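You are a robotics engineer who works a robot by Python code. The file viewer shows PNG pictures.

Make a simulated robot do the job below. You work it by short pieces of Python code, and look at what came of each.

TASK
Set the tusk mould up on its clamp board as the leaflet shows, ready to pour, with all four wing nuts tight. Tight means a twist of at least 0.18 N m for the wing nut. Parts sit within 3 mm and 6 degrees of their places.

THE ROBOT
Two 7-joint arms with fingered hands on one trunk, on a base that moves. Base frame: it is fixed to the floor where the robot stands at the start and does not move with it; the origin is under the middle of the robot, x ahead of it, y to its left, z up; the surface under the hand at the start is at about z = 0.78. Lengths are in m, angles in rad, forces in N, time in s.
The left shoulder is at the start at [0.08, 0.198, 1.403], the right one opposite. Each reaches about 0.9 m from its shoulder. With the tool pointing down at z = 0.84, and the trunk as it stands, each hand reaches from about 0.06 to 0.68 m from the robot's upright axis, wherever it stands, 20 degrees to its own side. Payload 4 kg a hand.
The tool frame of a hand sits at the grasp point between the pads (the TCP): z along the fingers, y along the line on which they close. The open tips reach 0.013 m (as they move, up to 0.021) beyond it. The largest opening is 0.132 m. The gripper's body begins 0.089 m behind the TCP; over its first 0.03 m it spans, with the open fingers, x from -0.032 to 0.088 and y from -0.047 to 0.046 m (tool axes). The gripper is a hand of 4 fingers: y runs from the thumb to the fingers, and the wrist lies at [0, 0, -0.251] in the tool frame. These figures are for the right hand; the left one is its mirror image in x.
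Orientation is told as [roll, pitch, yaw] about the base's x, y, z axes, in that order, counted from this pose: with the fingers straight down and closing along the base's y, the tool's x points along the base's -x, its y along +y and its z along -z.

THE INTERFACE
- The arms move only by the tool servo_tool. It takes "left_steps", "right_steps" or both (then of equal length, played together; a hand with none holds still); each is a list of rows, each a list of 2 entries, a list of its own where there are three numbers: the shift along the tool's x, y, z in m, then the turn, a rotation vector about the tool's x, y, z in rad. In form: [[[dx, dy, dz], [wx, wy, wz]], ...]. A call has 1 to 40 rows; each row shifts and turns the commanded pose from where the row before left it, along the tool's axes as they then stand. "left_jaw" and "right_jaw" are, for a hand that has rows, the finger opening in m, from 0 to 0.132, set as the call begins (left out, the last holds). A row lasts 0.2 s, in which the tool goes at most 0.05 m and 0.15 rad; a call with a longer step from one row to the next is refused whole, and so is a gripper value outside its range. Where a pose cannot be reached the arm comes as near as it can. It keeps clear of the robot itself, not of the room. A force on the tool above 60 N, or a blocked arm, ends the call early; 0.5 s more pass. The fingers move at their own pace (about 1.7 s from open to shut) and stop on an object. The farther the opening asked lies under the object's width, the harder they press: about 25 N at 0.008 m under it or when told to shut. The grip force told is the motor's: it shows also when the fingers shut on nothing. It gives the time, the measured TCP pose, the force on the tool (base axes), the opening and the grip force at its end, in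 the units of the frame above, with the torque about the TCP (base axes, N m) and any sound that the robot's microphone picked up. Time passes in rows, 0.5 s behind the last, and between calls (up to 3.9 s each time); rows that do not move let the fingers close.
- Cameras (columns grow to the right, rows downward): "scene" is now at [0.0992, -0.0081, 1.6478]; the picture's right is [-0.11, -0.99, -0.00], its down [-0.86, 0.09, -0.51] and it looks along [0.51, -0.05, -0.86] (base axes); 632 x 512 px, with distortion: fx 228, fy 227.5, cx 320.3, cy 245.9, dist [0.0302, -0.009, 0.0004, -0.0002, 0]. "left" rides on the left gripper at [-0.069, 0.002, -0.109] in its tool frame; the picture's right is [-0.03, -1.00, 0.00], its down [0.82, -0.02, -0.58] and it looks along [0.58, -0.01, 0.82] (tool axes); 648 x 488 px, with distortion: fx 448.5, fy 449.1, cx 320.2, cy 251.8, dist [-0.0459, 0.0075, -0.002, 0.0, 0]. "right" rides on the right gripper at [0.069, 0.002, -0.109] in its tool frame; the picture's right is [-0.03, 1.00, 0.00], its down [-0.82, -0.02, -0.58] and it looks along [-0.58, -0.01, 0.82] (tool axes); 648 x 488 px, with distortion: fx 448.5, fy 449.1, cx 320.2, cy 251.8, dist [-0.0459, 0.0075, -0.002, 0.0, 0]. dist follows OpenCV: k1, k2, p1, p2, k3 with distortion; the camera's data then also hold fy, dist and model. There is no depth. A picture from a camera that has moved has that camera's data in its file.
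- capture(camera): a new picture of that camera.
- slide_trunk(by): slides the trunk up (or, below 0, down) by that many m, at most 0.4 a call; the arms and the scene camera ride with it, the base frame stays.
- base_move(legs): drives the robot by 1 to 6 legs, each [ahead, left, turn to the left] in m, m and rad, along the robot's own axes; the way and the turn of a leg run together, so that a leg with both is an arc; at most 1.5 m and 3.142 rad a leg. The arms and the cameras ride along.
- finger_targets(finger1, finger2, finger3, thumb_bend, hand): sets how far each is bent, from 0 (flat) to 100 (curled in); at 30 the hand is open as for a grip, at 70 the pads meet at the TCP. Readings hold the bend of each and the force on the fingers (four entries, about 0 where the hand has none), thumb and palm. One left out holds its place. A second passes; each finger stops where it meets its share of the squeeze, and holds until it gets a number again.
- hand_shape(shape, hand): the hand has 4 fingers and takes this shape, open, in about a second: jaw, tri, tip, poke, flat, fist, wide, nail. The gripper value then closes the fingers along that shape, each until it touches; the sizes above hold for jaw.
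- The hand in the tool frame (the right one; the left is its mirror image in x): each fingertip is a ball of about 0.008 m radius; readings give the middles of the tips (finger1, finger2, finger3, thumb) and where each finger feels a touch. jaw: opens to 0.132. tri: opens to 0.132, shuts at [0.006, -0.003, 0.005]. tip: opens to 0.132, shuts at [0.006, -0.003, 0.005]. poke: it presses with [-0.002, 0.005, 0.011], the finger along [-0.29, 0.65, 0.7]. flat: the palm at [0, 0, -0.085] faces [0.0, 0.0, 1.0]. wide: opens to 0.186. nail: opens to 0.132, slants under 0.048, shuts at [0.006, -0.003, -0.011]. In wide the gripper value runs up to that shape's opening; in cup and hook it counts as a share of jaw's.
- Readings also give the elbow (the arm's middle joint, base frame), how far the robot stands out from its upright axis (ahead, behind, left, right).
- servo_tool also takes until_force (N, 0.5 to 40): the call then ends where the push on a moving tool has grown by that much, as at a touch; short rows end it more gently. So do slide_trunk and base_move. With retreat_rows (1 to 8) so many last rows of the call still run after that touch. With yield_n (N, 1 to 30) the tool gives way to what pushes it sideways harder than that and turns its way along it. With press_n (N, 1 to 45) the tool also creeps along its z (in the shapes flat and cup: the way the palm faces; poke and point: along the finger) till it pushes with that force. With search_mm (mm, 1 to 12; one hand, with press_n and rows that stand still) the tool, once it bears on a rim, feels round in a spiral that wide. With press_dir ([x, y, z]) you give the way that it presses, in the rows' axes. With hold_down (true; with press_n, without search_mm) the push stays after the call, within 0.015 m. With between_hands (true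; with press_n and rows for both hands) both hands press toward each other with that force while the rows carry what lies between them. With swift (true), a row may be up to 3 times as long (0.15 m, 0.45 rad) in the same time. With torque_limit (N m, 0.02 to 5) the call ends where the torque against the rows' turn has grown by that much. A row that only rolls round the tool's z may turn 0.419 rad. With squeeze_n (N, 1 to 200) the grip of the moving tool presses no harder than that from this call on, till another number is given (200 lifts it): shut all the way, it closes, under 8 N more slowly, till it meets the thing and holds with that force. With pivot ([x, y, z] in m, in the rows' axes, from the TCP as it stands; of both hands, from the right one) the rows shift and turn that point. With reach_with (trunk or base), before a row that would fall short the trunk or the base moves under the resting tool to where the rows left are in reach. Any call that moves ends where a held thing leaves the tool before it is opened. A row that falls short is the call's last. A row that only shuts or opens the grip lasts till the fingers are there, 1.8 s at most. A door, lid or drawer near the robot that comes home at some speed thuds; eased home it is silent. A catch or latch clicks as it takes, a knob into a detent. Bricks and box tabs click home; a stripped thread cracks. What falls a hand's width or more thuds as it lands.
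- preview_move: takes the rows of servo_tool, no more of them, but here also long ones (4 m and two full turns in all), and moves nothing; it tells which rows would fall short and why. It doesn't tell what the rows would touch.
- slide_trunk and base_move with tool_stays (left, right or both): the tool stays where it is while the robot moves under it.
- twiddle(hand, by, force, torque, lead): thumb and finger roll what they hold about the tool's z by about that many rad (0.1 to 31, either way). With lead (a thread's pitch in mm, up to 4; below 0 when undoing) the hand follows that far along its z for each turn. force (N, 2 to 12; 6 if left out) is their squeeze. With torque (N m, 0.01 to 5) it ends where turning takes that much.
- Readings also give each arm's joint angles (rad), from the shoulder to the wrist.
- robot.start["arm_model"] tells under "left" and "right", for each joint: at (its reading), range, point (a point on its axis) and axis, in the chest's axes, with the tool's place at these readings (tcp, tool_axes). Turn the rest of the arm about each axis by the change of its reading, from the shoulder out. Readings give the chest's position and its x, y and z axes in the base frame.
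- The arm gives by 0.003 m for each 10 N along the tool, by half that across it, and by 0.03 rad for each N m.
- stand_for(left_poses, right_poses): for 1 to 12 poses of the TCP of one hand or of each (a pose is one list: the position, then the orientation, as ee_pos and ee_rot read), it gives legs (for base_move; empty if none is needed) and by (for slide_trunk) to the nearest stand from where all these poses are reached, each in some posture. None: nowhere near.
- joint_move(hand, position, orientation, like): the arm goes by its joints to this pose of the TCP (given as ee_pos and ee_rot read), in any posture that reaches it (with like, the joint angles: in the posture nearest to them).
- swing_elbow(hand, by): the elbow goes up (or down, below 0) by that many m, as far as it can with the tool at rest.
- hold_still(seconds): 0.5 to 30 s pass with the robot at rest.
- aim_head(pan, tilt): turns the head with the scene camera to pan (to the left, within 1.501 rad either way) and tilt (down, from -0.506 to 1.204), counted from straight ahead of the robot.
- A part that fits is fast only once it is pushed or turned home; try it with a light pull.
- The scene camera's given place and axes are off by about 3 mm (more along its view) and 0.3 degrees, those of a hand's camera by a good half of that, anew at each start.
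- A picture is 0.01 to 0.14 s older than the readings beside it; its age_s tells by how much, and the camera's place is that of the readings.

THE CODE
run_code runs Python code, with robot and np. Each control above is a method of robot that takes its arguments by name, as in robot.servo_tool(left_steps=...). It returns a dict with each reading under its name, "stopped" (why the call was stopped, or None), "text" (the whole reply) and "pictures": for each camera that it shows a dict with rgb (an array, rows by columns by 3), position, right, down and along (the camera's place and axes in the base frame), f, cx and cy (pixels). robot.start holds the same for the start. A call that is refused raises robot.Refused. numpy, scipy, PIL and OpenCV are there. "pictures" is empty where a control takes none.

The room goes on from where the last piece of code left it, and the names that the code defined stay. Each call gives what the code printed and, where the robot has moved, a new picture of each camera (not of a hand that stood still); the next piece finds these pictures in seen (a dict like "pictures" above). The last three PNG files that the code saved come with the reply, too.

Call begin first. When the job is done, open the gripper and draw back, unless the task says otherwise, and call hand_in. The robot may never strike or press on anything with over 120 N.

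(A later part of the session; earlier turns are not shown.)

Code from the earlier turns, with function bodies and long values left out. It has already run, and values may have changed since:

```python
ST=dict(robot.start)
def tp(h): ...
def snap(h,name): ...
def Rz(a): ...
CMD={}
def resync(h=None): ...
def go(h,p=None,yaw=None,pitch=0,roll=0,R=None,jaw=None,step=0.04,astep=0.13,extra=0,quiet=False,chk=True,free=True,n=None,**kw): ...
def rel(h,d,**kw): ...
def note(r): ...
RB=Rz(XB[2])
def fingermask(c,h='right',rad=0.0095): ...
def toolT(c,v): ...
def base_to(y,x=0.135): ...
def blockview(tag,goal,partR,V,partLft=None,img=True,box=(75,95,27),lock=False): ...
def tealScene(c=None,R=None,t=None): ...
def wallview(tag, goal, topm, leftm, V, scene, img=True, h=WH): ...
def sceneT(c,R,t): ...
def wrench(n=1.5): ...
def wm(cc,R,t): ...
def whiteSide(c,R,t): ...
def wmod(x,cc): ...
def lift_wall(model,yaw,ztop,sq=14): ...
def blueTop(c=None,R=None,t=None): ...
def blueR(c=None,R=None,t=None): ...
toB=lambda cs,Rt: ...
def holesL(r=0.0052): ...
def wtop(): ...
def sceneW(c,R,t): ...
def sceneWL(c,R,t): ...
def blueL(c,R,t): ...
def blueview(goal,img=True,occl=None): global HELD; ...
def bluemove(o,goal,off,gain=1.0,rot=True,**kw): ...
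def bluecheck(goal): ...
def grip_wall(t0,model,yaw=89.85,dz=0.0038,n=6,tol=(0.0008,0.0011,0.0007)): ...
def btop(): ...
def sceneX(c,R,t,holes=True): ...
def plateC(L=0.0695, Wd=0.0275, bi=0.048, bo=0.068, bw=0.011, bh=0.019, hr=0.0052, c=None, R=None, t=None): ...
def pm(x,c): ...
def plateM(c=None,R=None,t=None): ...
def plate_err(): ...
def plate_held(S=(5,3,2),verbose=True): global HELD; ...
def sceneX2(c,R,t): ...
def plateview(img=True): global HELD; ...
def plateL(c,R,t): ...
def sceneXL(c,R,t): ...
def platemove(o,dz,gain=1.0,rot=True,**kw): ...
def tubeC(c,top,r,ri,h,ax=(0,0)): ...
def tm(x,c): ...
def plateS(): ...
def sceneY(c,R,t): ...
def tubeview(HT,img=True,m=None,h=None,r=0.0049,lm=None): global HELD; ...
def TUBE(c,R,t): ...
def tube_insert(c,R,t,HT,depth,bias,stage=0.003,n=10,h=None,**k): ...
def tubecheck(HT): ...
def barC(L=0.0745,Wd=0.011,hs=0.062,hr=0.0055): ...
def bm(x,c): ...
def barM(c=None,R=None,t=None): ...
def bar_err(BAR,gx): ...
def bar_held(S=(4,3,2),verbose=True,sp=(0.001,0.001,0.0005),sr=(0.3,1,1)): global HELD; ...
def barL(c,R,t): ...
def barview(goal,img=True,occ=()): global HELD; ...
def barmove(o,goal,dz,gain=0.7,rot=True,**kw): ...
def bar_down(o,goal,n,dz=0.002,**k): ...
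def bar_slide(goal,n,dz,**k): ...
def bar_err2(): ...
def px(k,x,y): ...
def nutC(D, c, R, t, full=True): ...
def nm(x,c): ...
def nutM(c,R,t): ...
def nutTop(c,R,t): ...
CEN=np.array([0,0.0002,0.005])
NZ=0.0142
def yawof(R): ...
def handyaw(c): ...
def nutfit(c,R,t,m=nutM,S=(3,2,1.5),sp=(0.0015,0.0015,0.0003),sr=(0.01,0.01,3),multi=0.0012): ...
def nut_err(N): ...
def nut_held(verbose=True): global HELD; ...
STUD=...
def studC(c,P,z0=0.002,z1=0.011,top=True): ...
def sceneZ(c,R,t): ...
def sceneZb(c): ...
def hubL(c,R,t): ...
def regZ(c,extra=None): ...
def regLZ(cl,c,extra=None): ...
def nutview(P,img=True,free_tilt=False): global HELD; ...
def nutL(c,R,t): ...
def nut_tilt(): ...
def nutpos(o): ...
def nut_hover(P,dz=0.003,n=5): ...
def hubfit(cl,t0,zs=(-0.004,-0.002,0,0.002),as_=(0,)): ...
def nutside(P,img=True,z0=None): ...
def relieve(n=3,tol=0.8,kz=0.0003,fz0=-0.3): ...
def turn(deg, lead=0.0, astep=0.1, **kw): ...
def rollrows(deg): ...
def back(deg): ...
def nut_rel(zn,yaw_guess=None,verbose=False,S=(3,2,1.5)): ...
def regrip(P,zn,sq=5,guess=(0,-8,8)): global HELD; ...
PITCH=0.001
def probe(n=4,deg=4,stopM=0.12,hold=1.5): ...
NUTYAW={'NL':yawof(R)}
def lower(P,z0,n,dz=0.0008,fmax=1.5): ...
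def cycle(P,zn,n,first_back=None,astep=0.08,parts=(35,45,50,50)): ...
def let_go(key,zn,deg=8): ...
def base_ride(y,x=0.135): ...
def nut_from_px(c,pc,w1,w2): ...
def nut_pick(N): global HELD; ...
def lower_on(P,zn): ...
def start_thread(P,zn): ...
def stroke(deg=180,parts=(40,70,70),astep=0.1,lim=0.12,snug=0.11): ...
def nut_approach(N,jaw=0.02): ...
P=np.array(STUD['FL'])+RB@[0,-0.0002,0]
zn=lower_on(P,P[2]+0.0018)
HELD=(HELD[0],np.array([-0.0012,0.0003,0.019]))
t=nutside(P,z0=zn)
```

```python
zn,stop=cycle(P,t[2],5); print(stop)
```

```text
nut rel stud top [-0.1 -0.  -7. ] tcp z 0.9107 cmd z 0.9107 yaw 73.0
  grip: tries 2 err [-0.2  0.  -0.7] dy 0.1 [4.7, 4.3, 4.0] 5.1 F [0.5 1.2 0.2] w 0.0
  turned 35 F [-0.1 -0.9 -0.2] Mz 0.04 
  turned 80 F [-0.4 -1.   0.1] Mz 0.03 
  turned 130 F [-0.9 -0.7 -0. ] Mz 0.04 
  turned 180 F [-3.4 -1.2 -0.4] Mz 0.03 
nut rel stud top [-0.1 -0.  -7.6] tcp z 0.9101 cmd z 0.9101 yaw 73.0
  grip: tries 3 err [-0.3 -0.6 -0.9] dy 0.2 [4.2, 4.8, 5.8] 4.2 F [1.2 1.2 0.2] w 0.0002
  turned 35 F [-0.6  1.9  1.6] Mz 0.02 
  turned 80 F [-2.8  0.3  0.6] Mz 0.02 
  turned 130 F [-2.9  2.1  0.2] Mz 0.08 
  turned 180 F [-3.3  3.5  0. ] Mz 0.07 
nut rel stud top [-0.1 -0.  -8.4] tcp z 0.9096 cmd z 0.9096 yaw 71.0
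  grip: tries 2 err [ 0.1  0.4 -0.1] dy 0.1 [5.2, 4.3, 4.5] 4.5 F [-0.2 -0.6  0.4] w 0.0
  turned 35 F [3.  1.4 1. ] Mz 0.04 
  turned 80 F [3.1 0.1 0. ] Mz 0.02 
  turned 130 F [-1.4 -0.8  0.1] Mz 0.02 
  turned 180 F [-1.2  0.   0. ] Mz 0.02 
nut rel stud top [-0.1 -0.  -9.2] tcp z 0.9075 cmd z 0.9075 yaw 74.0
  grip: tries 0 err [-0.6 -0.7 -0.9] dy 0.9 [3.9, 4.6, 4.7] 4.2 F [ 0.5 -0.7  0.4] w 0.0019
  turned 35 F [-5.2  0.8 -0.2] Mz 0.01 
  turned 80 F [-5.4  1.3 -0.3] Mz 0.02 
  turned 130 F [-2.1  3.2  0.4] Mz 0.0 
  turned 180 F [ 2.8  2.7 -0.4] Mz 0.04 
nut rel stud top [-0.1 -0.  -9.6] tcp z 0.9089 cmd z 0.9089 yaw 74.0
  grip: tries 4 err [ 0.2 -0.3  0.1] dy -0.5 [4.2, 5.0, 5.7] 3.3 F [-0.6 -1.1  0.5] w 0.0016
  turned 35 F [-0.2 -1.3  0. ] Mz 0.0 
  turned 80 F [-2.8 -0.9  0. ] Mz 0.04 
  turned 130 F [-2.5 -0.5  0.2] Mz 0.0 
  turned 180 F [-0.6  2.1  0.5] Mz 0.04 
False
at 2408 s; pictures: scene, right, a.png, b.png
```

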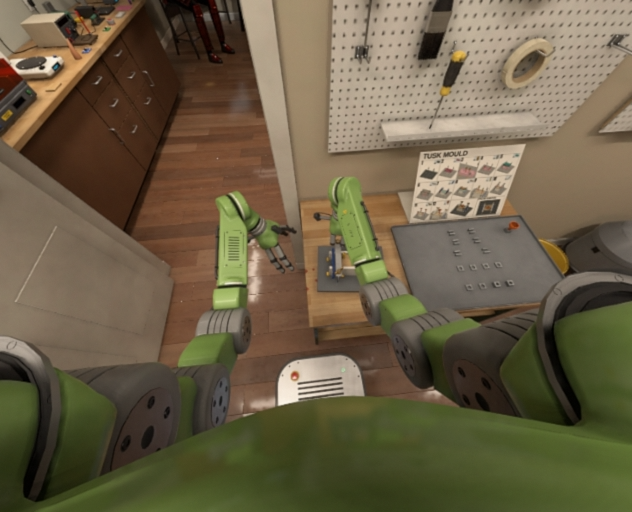

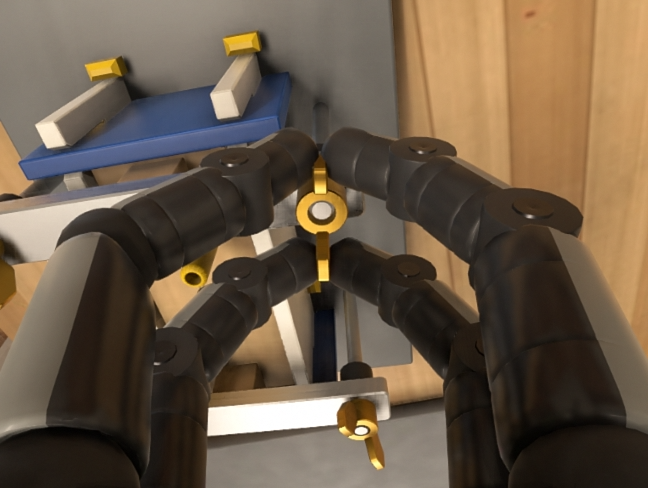

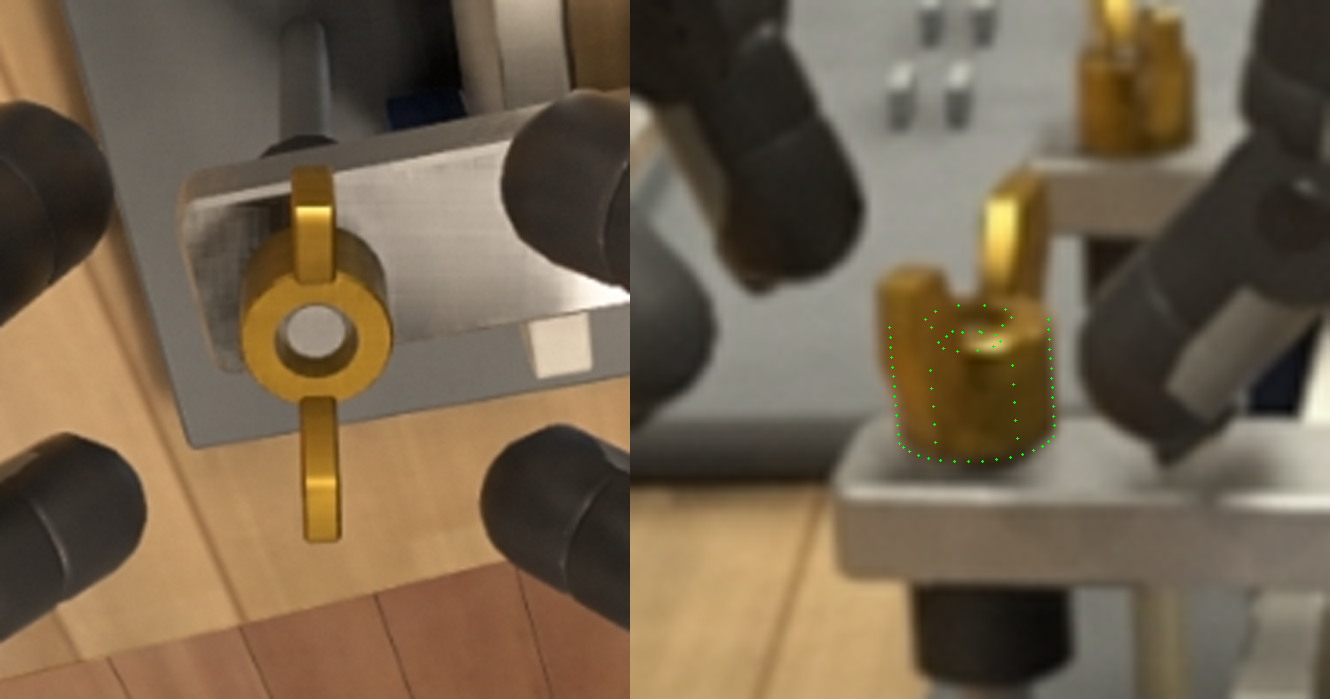

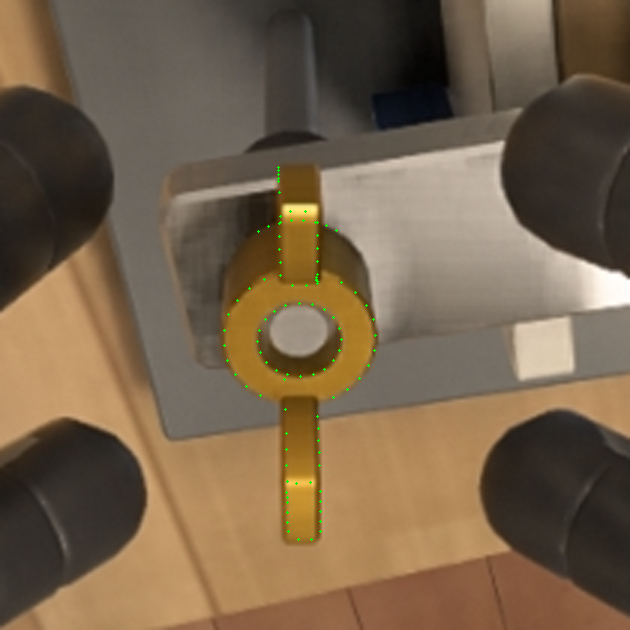

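```python
zn,stop=cycle(P,zn,6);print(stop,wrench(2),ST['right_finger forces'],tp('right'))
```

```text
nut rel stud top [  0.1   0.  -10.2] tcp z 0.9079 cmd z 0.9079 yaw 76.0
  grip: tries 2 err [-0.5 -0.4 -0.4] dy 2.2 [3.8, 5.3, 4.8] 4.3 F [0.2 0.  0.5] w 0.0006
  turned 35 F [-0.4  1.9  0. ] Mz 0.03 
  turned 80 F [0.2 2.6 0.1] Mz 0.05 
  turned 130 F [-1.3  2.6  0.5] Mz 0.03 
  turned 180 F [-0.2  2.7  0.2] Mz 0.02 
nut rel stud top [ -0.1  -0.  -10.8] tcp z 0.9056 cmd z 0.9056 yaw 75.0
  grip: tries 4 err [-0.3  0.3 -0.5] dy -0.1 [4.9, 6.3, 5.7] 5.0 F [ 2.5 -0.2  0.3] w 0.0
  turned 35 F [-3.3 -1.3 -0.1] Mz 0.0 
  turned 80 F [-1.  -0.9 -0. ] Mz 0.04 
  turned 130 F [-0.3  1.7  0.1] Mz 0.05 
  turned 180 F [-3.  -0.3 -0.2] Mz 0.03 
nut rel stud top [ -0.1  -0.  -11.4] tcp z 0.9067 cmd z 0.9067 yaw 77.0
  grip: tries 2 err [-0.3  0.6  0.2] dy 0.1 [5.1, 4.3, 4.8] 3.8 F [-0.6  0.3  0.2] w 0.0
  turned 35 F [-0.7  1.8 -0.7] Mz 0.02 
  turned 80 F [ 0.1 -0.4 -0.3] Mz 0.07 
  turned 130 F [ 0.6 -1.1 -0.2] Mz 0.14 
True (array([-0.4007, -0.3904, -0.4   ]), array([ 0.029 , -0.0214,  0.14  ])) [3.1, 5.1, 2.6, 0.0, 6.0, 0.0] (array([0.7143, 0.4388, 0.904 ]), array([ -0.6875,  -0.6303, -54.8112]))
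at 2488 s; pictures: scene, right, a.png, b.png
```

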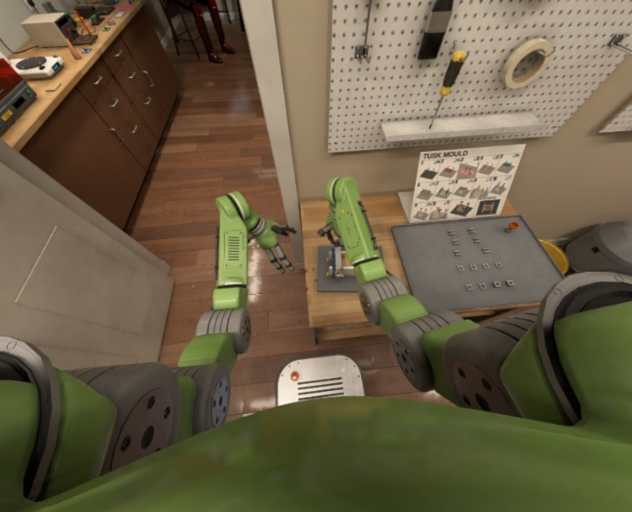

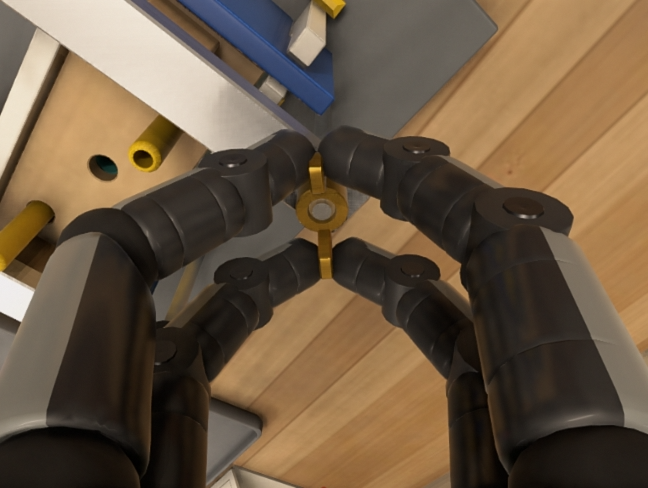

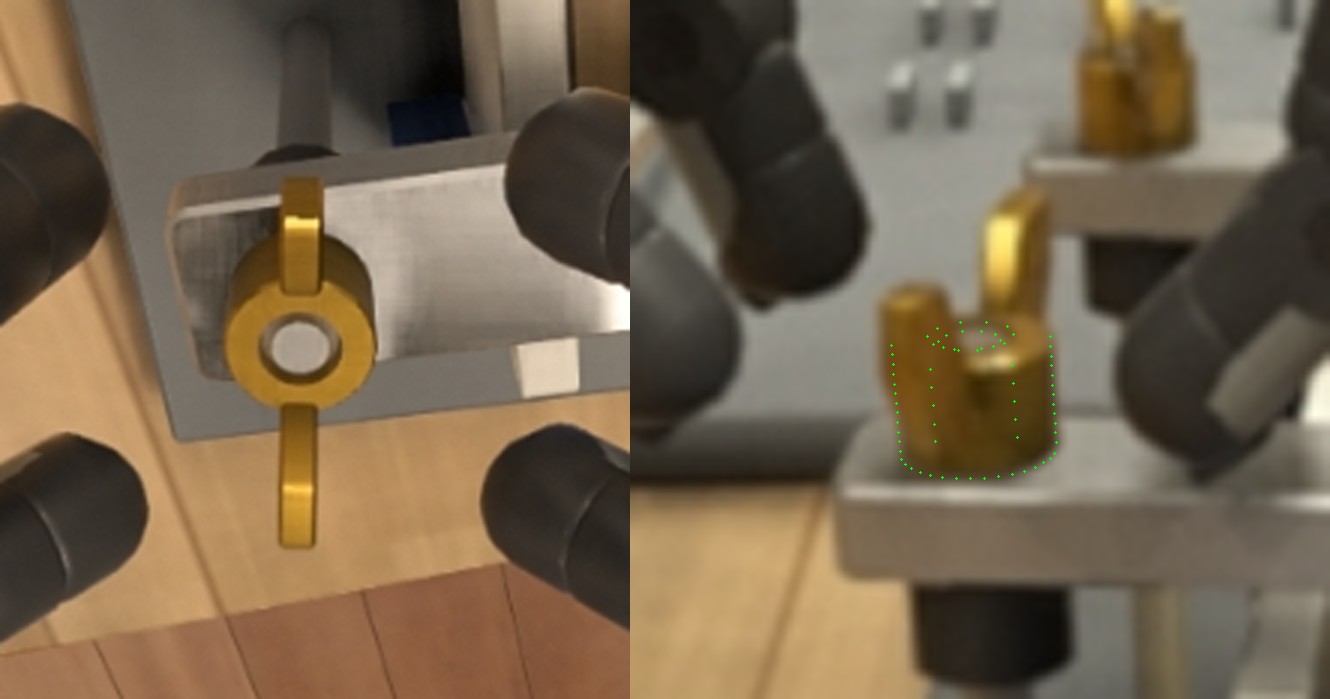

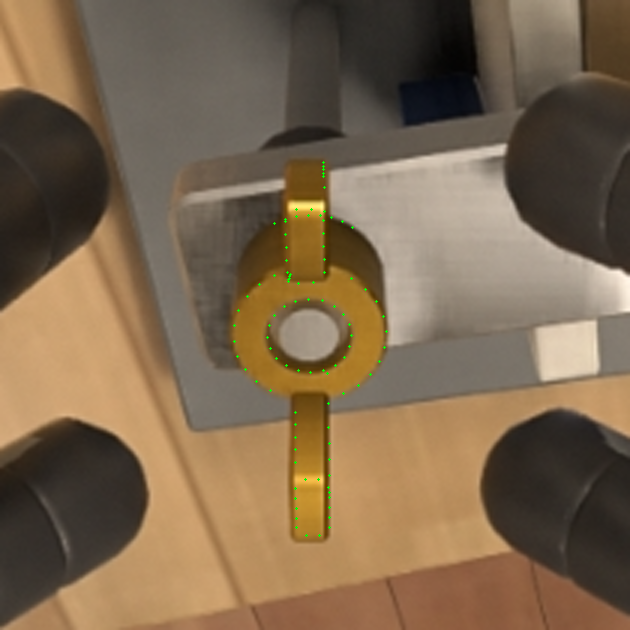

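```python
def torque(n=3):
    Ms=[];Fs=[];ff=[]
    for i in range(n):
        F,M=wrench(0.6);Ms.append(M[2]);Fs.append(F);f=ST['right_finger forces'];ff.append(0.018*((f[4]-f[0])+(f[1]-f[2])))
    return np.mean(Ms),np.mean(Fs,0),np.mean(ff)
def nut_angle(zn):
    c=snap('right','n');c['mask']=fingermask(c,rad=0.0085);t0=toolT(c,[0,0,0.0197]);t0[2]=zn;best=None
    for dy in (0,4,8,12):
        R,t,s=nutfit(c,Rz(handyaw(c)+dy),t0,m=nutTop,sp=(0.0015,0.0015,0.0002),sr=(0.01,0.01,4),multi=0)
        if best is None or s>best[0]: best=(s,R)
    return yawof(best[1])
def tighten(zn,goal=0.27,n=14,deg=6):
    for i in range(n):
        M,F,ff=torque()
        print('hand %.1f nut %.1f  Mz %.3f  fingers %.3f'%(tp('right')[1][2],nut_angle(zn),M,ff),'F',F.round(1),ST['right_finger forces'])
        if M>=goal: break
        if np.abs(F-[0,0,-0.3]).max()>2: rel('right',RB@(np.clip(F-[0,0,-0.3],-4,4)*0.00025),extra=1,quiet=True,free=False)
        r=turn(deg if M<goal-0.04 else deg*0.6,lead=PITCH,astep=0.035,torque_limit=0.15);note(r)
        if r['stopped']: print(r['stopped'][:70])
    return M
go('right',jaw=0.0,extra=4,squeeze_n=10,free=False)
M=tighten(zn-0.0004,n=5)
```

```text
r t=2489 [0.7144 0.4388 0.9039] [ -0.7  -0.6 -54.8] F [ 0.1  0.  -0.9] M [ 0.   -0.01  0.12] w 0.0004 g 9.9 [7.0, 9.5, 6.7, 9.9] 
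hand -54.8 nut -51.2  Mz 0.103  fingers 0.097 F [-0.2  0.  -0.9] [7.1, 9.4, 6.9, 0.0, 9.9, 0.0]
hand -60.5 nut -55.4  Mz 0.147  fingers 0.125 F [ 2.4 -0.4 -1.2] [7.3, 10.7, 6.4, 0.1, 9.8, 0.0]
hand -66.3 nut -59.0  Mz 0.170  fingers 0.141 F [-0.8 -0.7 -0.7] [6.6, 10.1, 6.9, 0.1, 11.1, 0.1]
hand -72.5 nut -67.4  Mz 0.197  fingers 0.157 F [-1.  -0.8 -1. ] [6.2, 10.4, 6.8, 0.0, 11.0, 0.1]
hand -78.4 nut -73.6  Mz 0.207  fingers 0.182 F [-1.4  1.9 -0.9] [6.2, 11.3, 6.6, 0.0, 11.4, 0.0]
at 2503 s; pictures: scene, right
```

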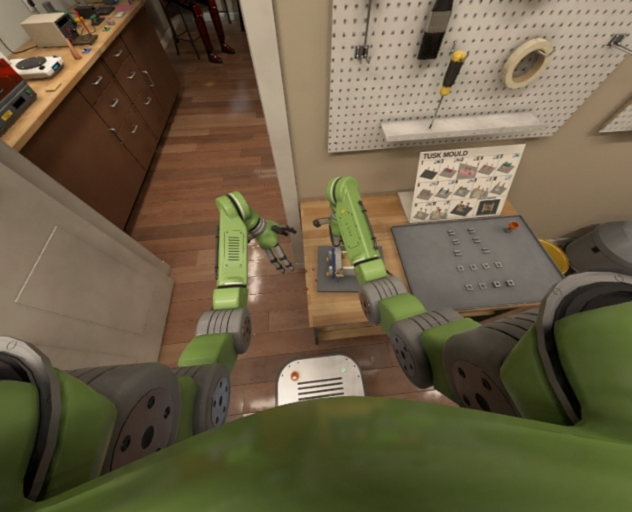

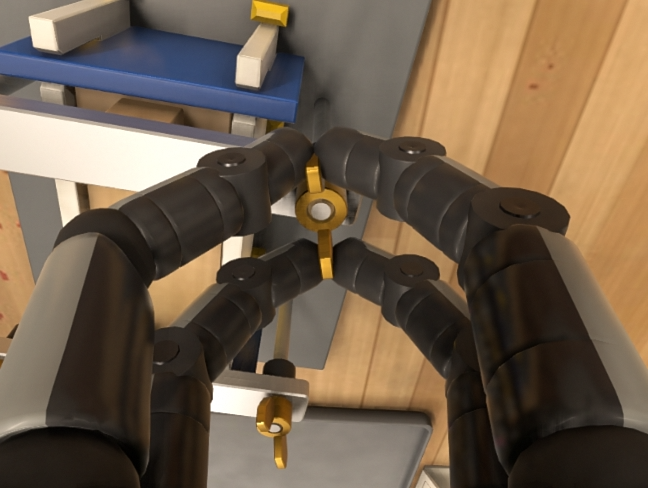

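```python
M=tighten(zn-0.0004,goal=0.28,n=8)
```

```text
hand -84.5 nut -79.4  Mz 0.243  fingers 0.183 F [-0.6 -1.  -0.6] [6.1, 11.4, 6.8, 0.1, 11.6, 0.0]
hand -88.1 nut -82.8  Mz 0.273  fingers 0.225 F [-1.  -0.8 -0.3] [5.5, 11.5, 6.0, 0.0, 12.3, 0.0]
hand -91.5 nut -89.1  Mz 0.277  fingers 0.239 F [-3.5 -1.1 -0.2] [4.8, 11.6, 6.9, 0.0, 13.3, 0.0]
hand -95.2 nut -89.9  Mz 0.287  fingers 0.244 F [ 2.4 -0.6 -0.7] [5.9, 12.6, 4.7, 0.0, 11.4, 0.1]
at 2513 s; pictures: scene, right
```

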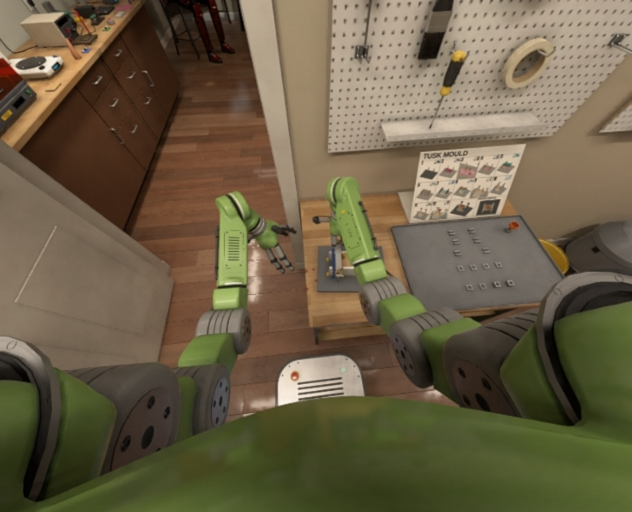

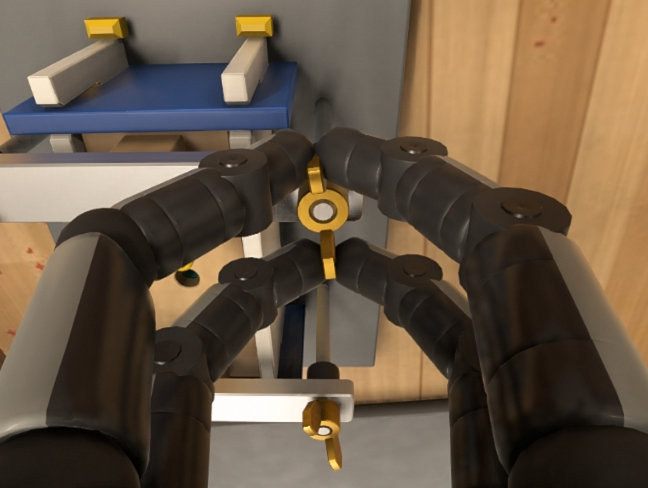

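```python
TQ={'FL':M}
let_go('FL',0.8842,deg=6)
print('zero torque',np.mean([wrench(0.5)[1][2] for i in range(4)]))
def to_nut(key,zn=0.8843,yaw=None):
    P=np.array(STUD[key]);yaw=NUTYAW[key] if yaw is None else yaw
    resync('right');assert CMD['right'][0][2]>0.95
    go('right',[P[0],P[1],0.965],yaw=yaw,jaw=0.036,quiet=True,step=0.025,extra=1)
    go('right',[P[0],P[1],0.935],quiet=True,step=0.012,extra=3)
    c=snap('right','n');c['mask']=fingermask(c,rad=0.0085);R,t,s=nutfit(c,Rz(yaw),np.array([P[0],P[1],zn]),sp=(0.0015,0.0015,0.0002),sr=(0.01,0.01,4))
    e=t+[0,0,NZ+0.0005]-toolT(c,CEN);print('err',(e*1000).round(1),'yaw',yawof(R).round(1),'inl',s);assert s>45 and np.abs(e[:2]).max()<0.005
    rel('right',e*[0.8,0.8,1]+[0,0,0.002],step=0.006,extra=3,quiet=True,until_force=4)
    regrip(P,zn,sq=5)
    go('right',jaw=0.0,extra=3,squeeze_n=10,free=False,quiet=True)
    print(ST.get("right joints allow a turn about the tool's z of"),ST['right_joint angles'])
    return P
go('right',[0.64,0.39,0.97],yaw=-50,quiet=True)
base_to(0.47,0.135)
P=to_nut('NR');t=nutside(P,z0=0.8843)
```

```text
err(nut axes) [-0.7  1.2 -0. ] yaw 0.7 inl 72
{'NL': np.float64(-55.825972739411455), 'FR': np.float64(-74.85445057029466), 'NR': np.float64(-50.00952661483008), 'FL': np.float64(-88.9456752999124)}
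zero torque -4.336808689942018e-19
base (array([0.1336, 0.4651]), np.float64(0.25008337345181814))  [0.6748 0.623  0.9308]
err [ -1.    1.4 -30.3] yaw -50.0 inl 70
  grip: tries 1 err [-0.1  0.7 -0.6] dy -1.7 [4.9, 4.3, 4.9] 4.9 F [-0.1 -0.6  0.1] w 0.0003
[1.571, -4.887] [-0.175, -0.284, 0.805, 1.41, 2.164, 2.496, 1.606]
nut rel stud top [ -0.4  -0.  -11.9] tcp z 0.9057 cmd z 0.9058 yaw -48.0
at 2534 s; pictures: scene, right, b.png, a.png
```

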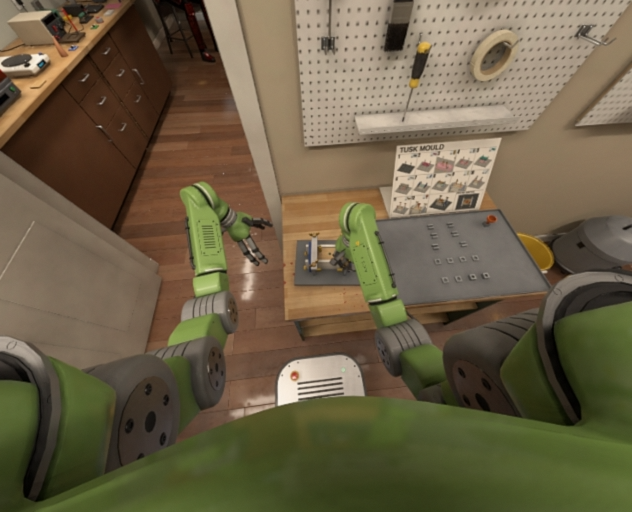

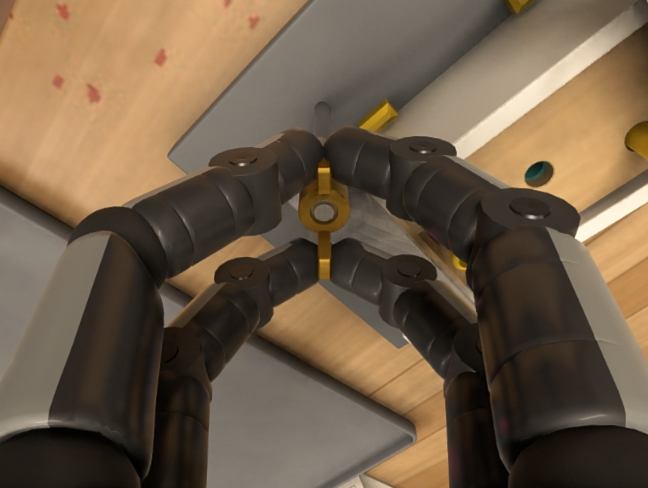

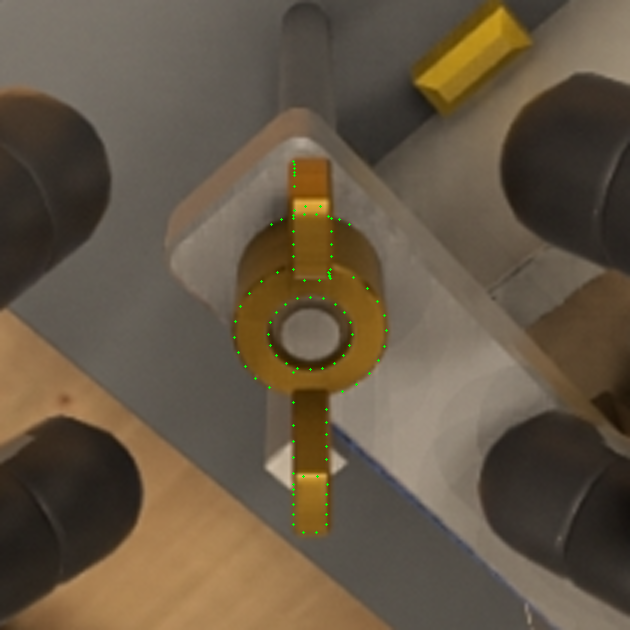

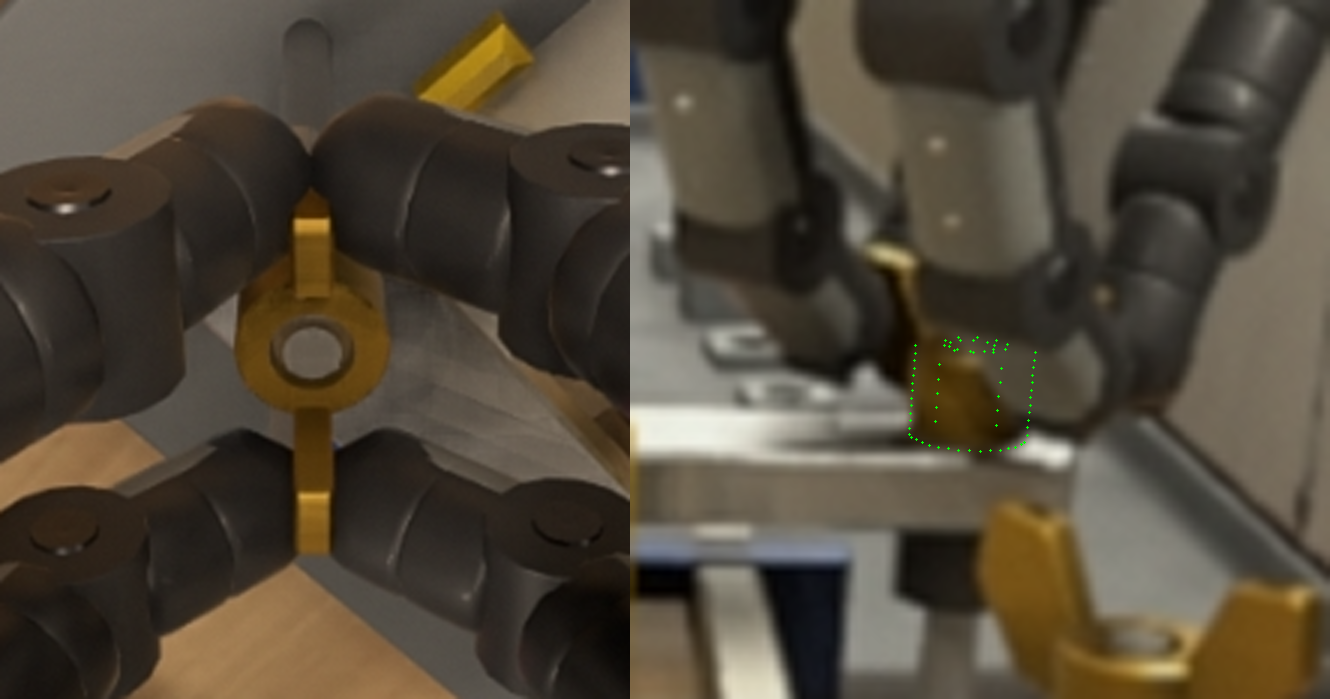

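```python
TQ['NR']=tighten(0.8843,goal=0.275,n=12)
```

```text
hand -47.9 nut -48.5  Mz -0.070  fingers -0.044 F [-0.1 -0.9 -0. ] [9.3, 8.2, 9.6, 0.0, 8.4, 0.1]
hand -53.8 nut -51.6  Mz 0.120  fingers 0.112 F [ 0.9 -2.7 -0. ] [7.5, 10.3, 7.9, 0.0, 11.5, 0.0]
hand -59.7 nut -57.6  Mz 0.143  fingers 0.124 F [ 0.6 -3.2  0.2] [7.5, 10.7, 8.1, 0.1, 11.7, 0.0]
hand -65.8 nut -61.7  Mz 0.187  fingers 0.136 F [-0.2  2.2  0.1] [7.5, 10.9, 6.6, 0.0, 10.6, 0.0]
hand -71.7 nut -61.7  Mz 0.197  fingers 0.158 F [-2.7 -1.1 -2.1] [6.2, 9.6, 6.7, 0.0, 12.1, 0.0]
hand -77.4 nut -73.7  Mz 0.213  fingers 0.180 F [ 0.   2.  -0.1] [6.9, 11.2, 5.8, 0.0, 11.4, 0.0]
hand -83.6 nut -79.7  Mz 0.227  fingers 0.196 F [-1.2 -2.8 -0.2] [6.4, 10.2, 5.9, 0.0, 12.8, 0.1]
hand -89.5 nut -85.0  Mz 0.273  fingers 0.222 F [-0.3  2.3 -0.4] [7.1, 11.5, 5.4, 0.0, 13.0, 0.1]
hand -93.0 nut -76.6  Mz 0.273  fingers 0.245 F [-0.9  1.3  0.2] [6.0, 11.6, 5.0, 0.1, 13.1, 0.0]
hand -96.6 nut -78.4  Mz 0.310  fingers 0.250 F [-0.3 -0.3 -2.5] [5.5, 12.1, 5.5, 0.0, 12.5, 0.1]
at 2566 s; pictures: scene, right
```

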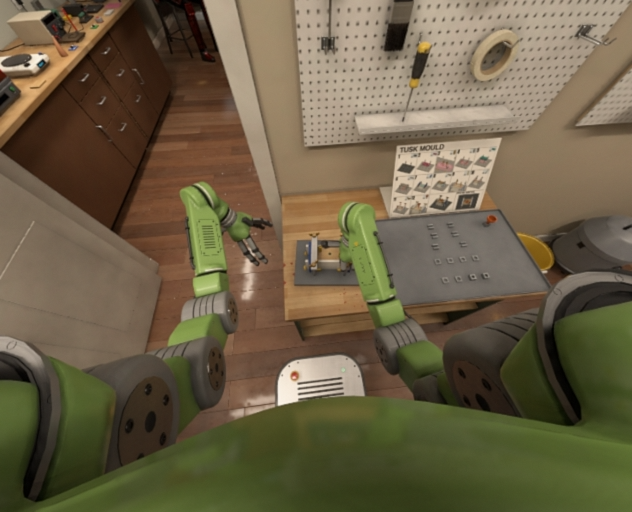

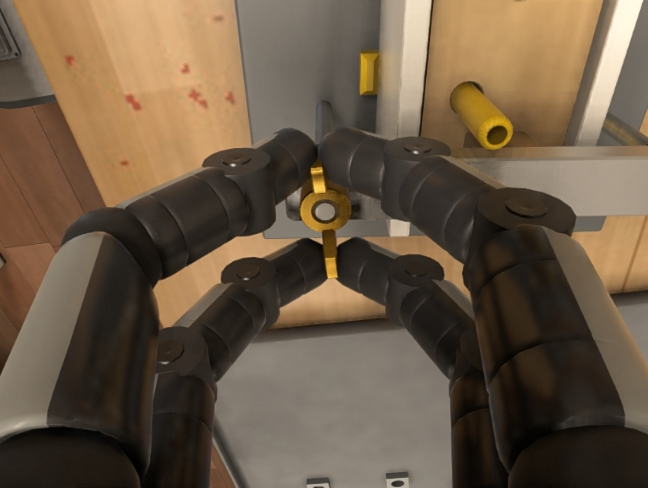

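```python
let_go('NR',0.8842,deg=6)
go('right',[0.59,0.40,0.97],yaw=-56,quiet=True)
base_to(0.53,0.125)
P=to_nut('NL');t=nutside(P,z0=0.8843)
```

```text
err(nut axes) [ 0.3  2.3 -0.5] yaw 1.2 inl 75
{'NL': np.float64(-55.825972739411455), 'FR': np.float64(-74.85445057029466), 'NR': np.float64(-90.20239706153275), 'FL': np.float64(-88.9456752999124)}
base (array([0.1274, 0.534 ]), np.float64(-0.26557864216592164))  [0.6752 0.6232 0.9317]
err [ -0.   -1.5 -29.9] yaw -56.2 inl 66
  grip: tries 2 err [ 0.1 -0.3 -0.9] dy 0.3 [5.2, 4.3, 4.6] 4.6 F [0.5 0.1 0.1] w 0.0014
[1.222, -5.236] [-0.293, -0.258, 1.016, 1.105, 2.253, 2.37, 1.981]
nut rel stud top [ -0.1  -0.  -12.4] tcp z 0.9047 cmd z 0.9045 yaw -58.0
at 2585 s; pictures: scene, right, b.png, a.png
```

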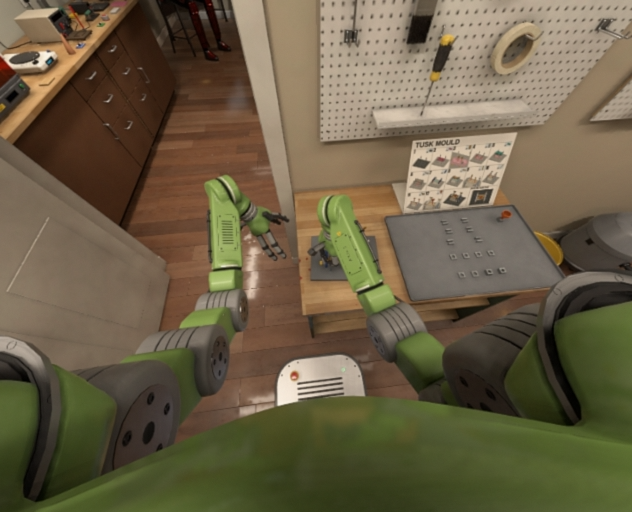

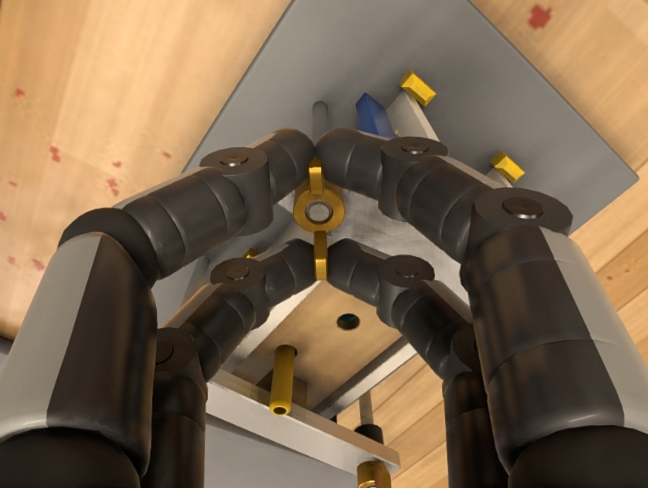

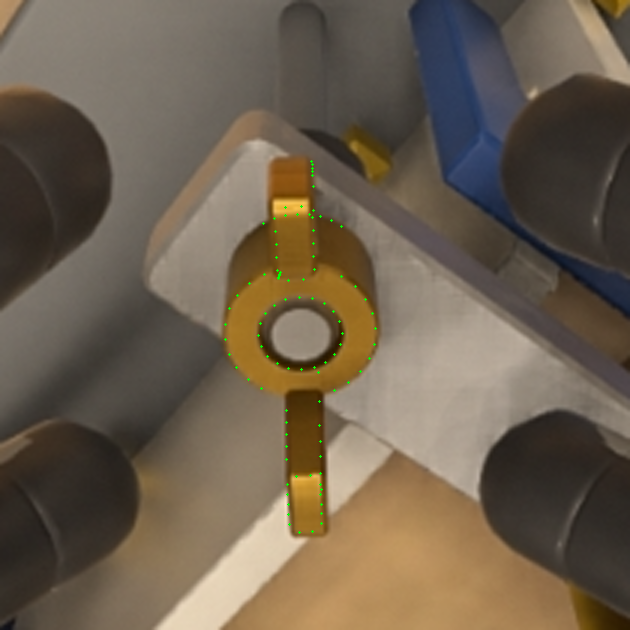

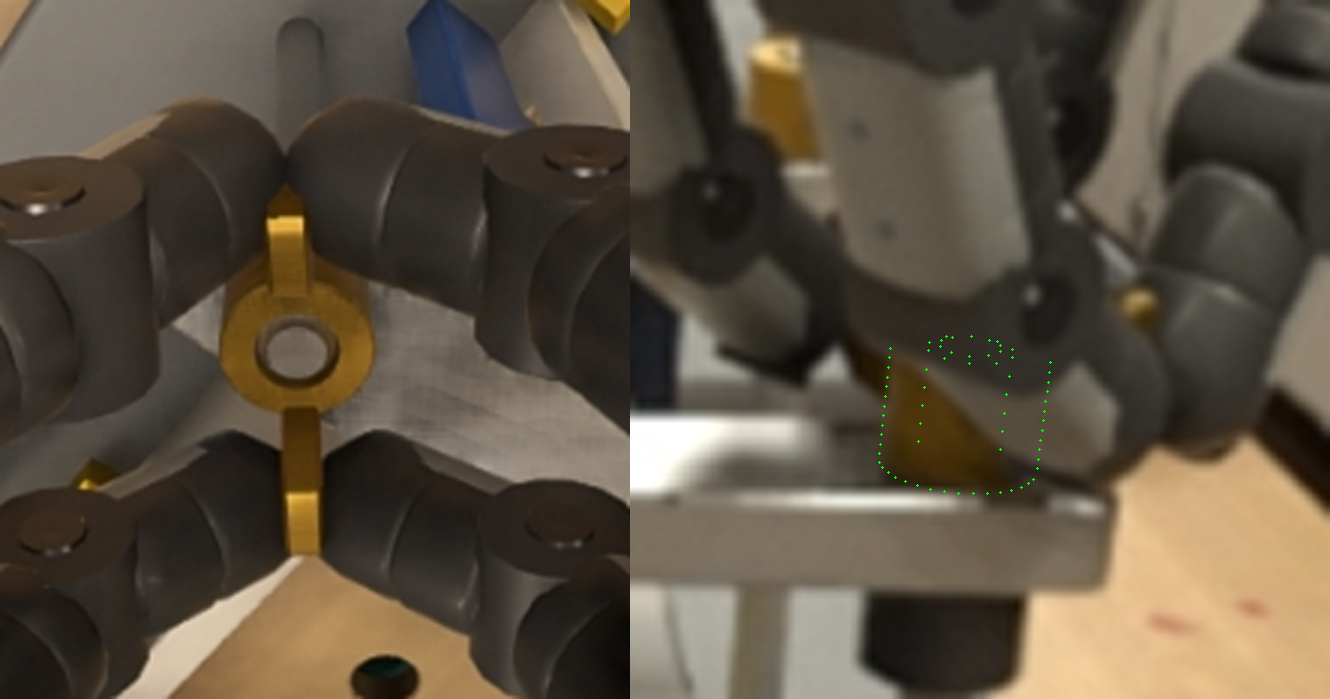

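```python
TQ['NL']=tighten(0.8843,goal=0.275,n=12)
if TQ['NL']>=0.275:
    let_go('NL',0.8842,deg=6)
    go('right',[0.65,0.36,0.97],yaw=-75,quiet=True)
    base_to(0.47,0.165)
    P=to_nut('FR');t=nutside(P,z0=0.8843)
```

```text
hand -57.6 nut -56.5  Mz -0.023  fingers -0.023 F [0.5 0.3 0. ] [9.4, 8.2, 8.7, 0.0, 8.6, 0.0]
stopped in row 4 (right hand): the torque grew by the amount asked; th
hand -62.8 nut -57.8  Mz 0.127  fingers 0.094 F [-0.4 -1.   0.1] [8.1, 9.6, 7.4, 0.1, 11.1, 0.0]
hand -68.4 nut -62.1  Mz 0.180  fingers 0.137 F [-2.4 -0.6 -0.1] [7.6, 9.4, 6.8, 0.1, 12.6, 0.0]
hand -74.7 nut -69.7  Mz 0.207  fingers 0.157 F [0.7 1.2 1.3] [9.0, 10.3, 5.4, 0.1, 12.8, 0.0]
hand -80.3 nut -75.3  Mz 0.237  fingers 0.178 F [ 0.4 -0.6 -0. ] [7.8, 10.5, 5.5, 0.1, 12.8, 0.1]
hand -84.1 nut -78.3  Mz 0.227  fingers 0.188 F [ 0.5  1.8 -0.2] [7.8, 11.4, 5.6, 0.0, 12.5, 0.0]
hand -90.0 nut -87.0  Mz 0.280  fingers 0.209 F [ 0.2 -1.5  0. ] [7.2, 11.3, 5.5, 0.0, 13.0, 0.1]
  err(nut axes) [ 0.2  0.8 -1.2] yaw 1.4 inl 74
{'NL': np.float64(-83.39068940577359), 'FR': np.float64(-74.85445057029466), 'NR': np.float64(-90.20239706153275), 'FL': np.float64(-88.9456752999124)}
base (array([0.1613, 0.4719]), np.float64(0.13549181442565497))  [0.6746 0.6231 0.9313]
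err [ -1.3  -2.3 -30.7] yaw -75.5 inl 68
  grip: tries 2 err [ 0.1  0.2 -0.4] dy -0.1 [3.5, 4.9, 3.8] 3.8 F [1.1 0.3 0.1] w 0.0029
[0.873, -5.411] [-0.105, 0.017, 0.845, 0.979, 2.285, 2.328, 2.136]
nut rel stud top [  0.    0.  -11.6] tcp z 0.9035 cmd z 0.9044 yaw -75.0
at 2623 s; pictures: scene, right, b.png, a.png
```

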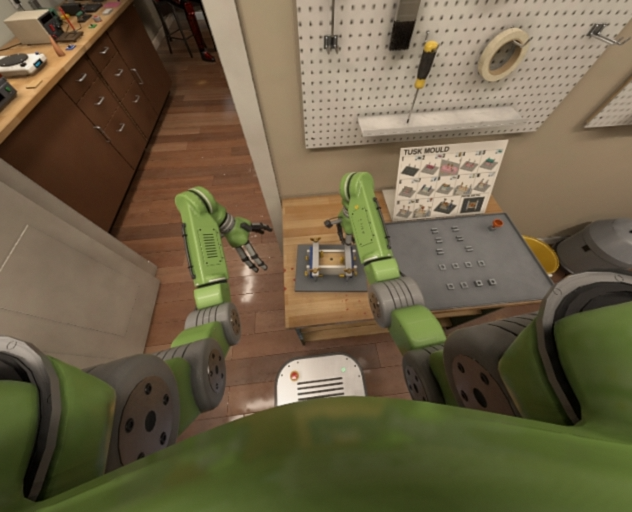

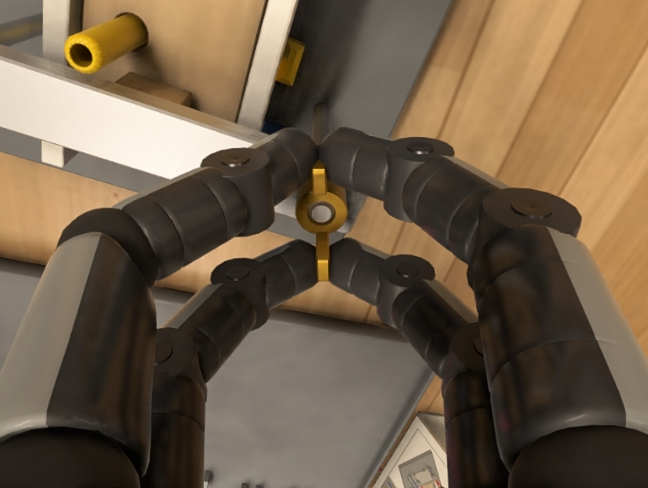

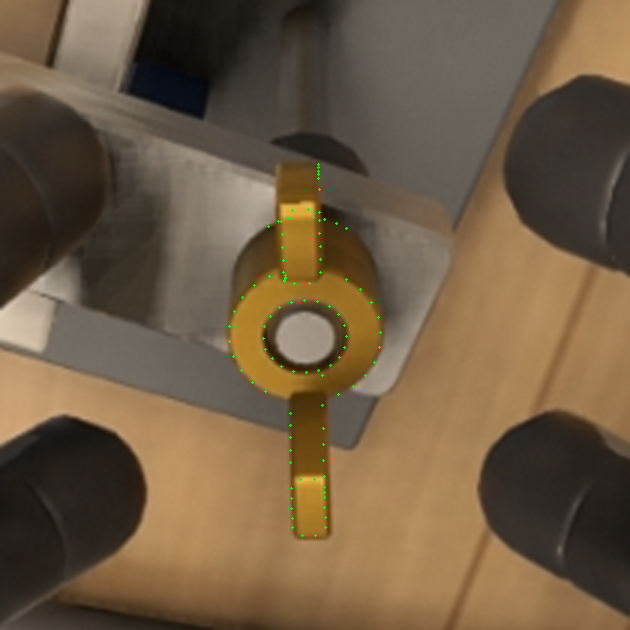

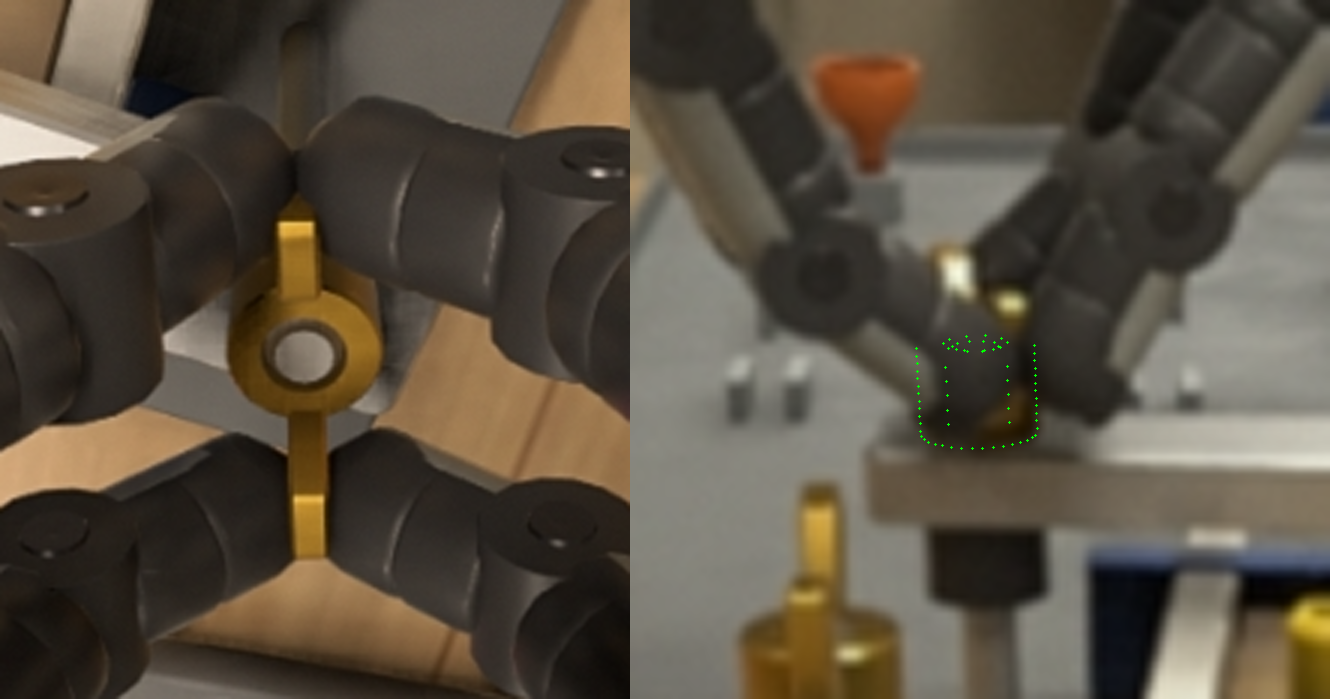

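```python
TQ['FR']=tighten(0.8843,goal=0.285,n=10)
if TQ['FR']>=0.28:
    let_go('FR',0.8842,deg=6)
    go('right',[0.60,0.40,0.97],yaw=-83,quiet=True)
    base_to(0.53,0.125)
    P=to_nut('NL');t=nutside(P,z0=0.8843)
```

```text
hand -75.3 nut -74.1  Mz 0.070  fingers 0.048 F [0.7 0.5 0.1] [7.1, 9.7, 8.0, 0.0, 8.1, 0.0]
stopped in row 4 (right hand): the torque grew by the amount asked; th
hand -80.3 nut -75.6  Mz 0.150  fingers 0.141 F [-0.5 -1.2 -0.1] [5.6, 10.8, 7.2, 0.0, 9.9, 0.1]
hand -86.2 nut -79.7  Mz 0.273  fingers 0.235 F [0.8 1.5 0.1] [5.0, 12.5, 5.4, 0.0, 11.2, 0.1]
hand -89.6 nut -83.2  Mz 0.303  fingers 0.239 F [ 0.7 -1.5  0.2] [4.7, 12.1, 5.2, 0.0, 11.1, 0.1]
  err(nut axes) [1.1 1.  0.6] yaw 1.3 inl 78
{'NL': np.float64(-83.39068940577359), 'FR': np.float64(-83.0919747732851), 'NR': np.float64(-90.20239706153275), 'FL': np.float64(-88.9456752999124)}
base (array([0.1288, 0.5286]), np.float64(-0.1509870831397569))  [0.6761 0.6226 0.9314]
err [ -0.   -0.7 -29.4] yaw -83.0 inl 69
  grip: tries 3 err [ 0.2  0.5 -0.1] dy 0.3 [4.9, 4.3, 5.2] 3.7 F [ 0.2 -0.4  0.2] w 0.0022
[0.698, -5.585] [-0.307, -0.246, 0.969, 1.161, 2.231, 2.402, 2.416]
nut rel stud top [  0.    0.  -11.7] tcp z 0.9044 cmd z 0.9047 yaw -83.0
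at 2654 s; pictures: scene, right, b.png, a.png
```

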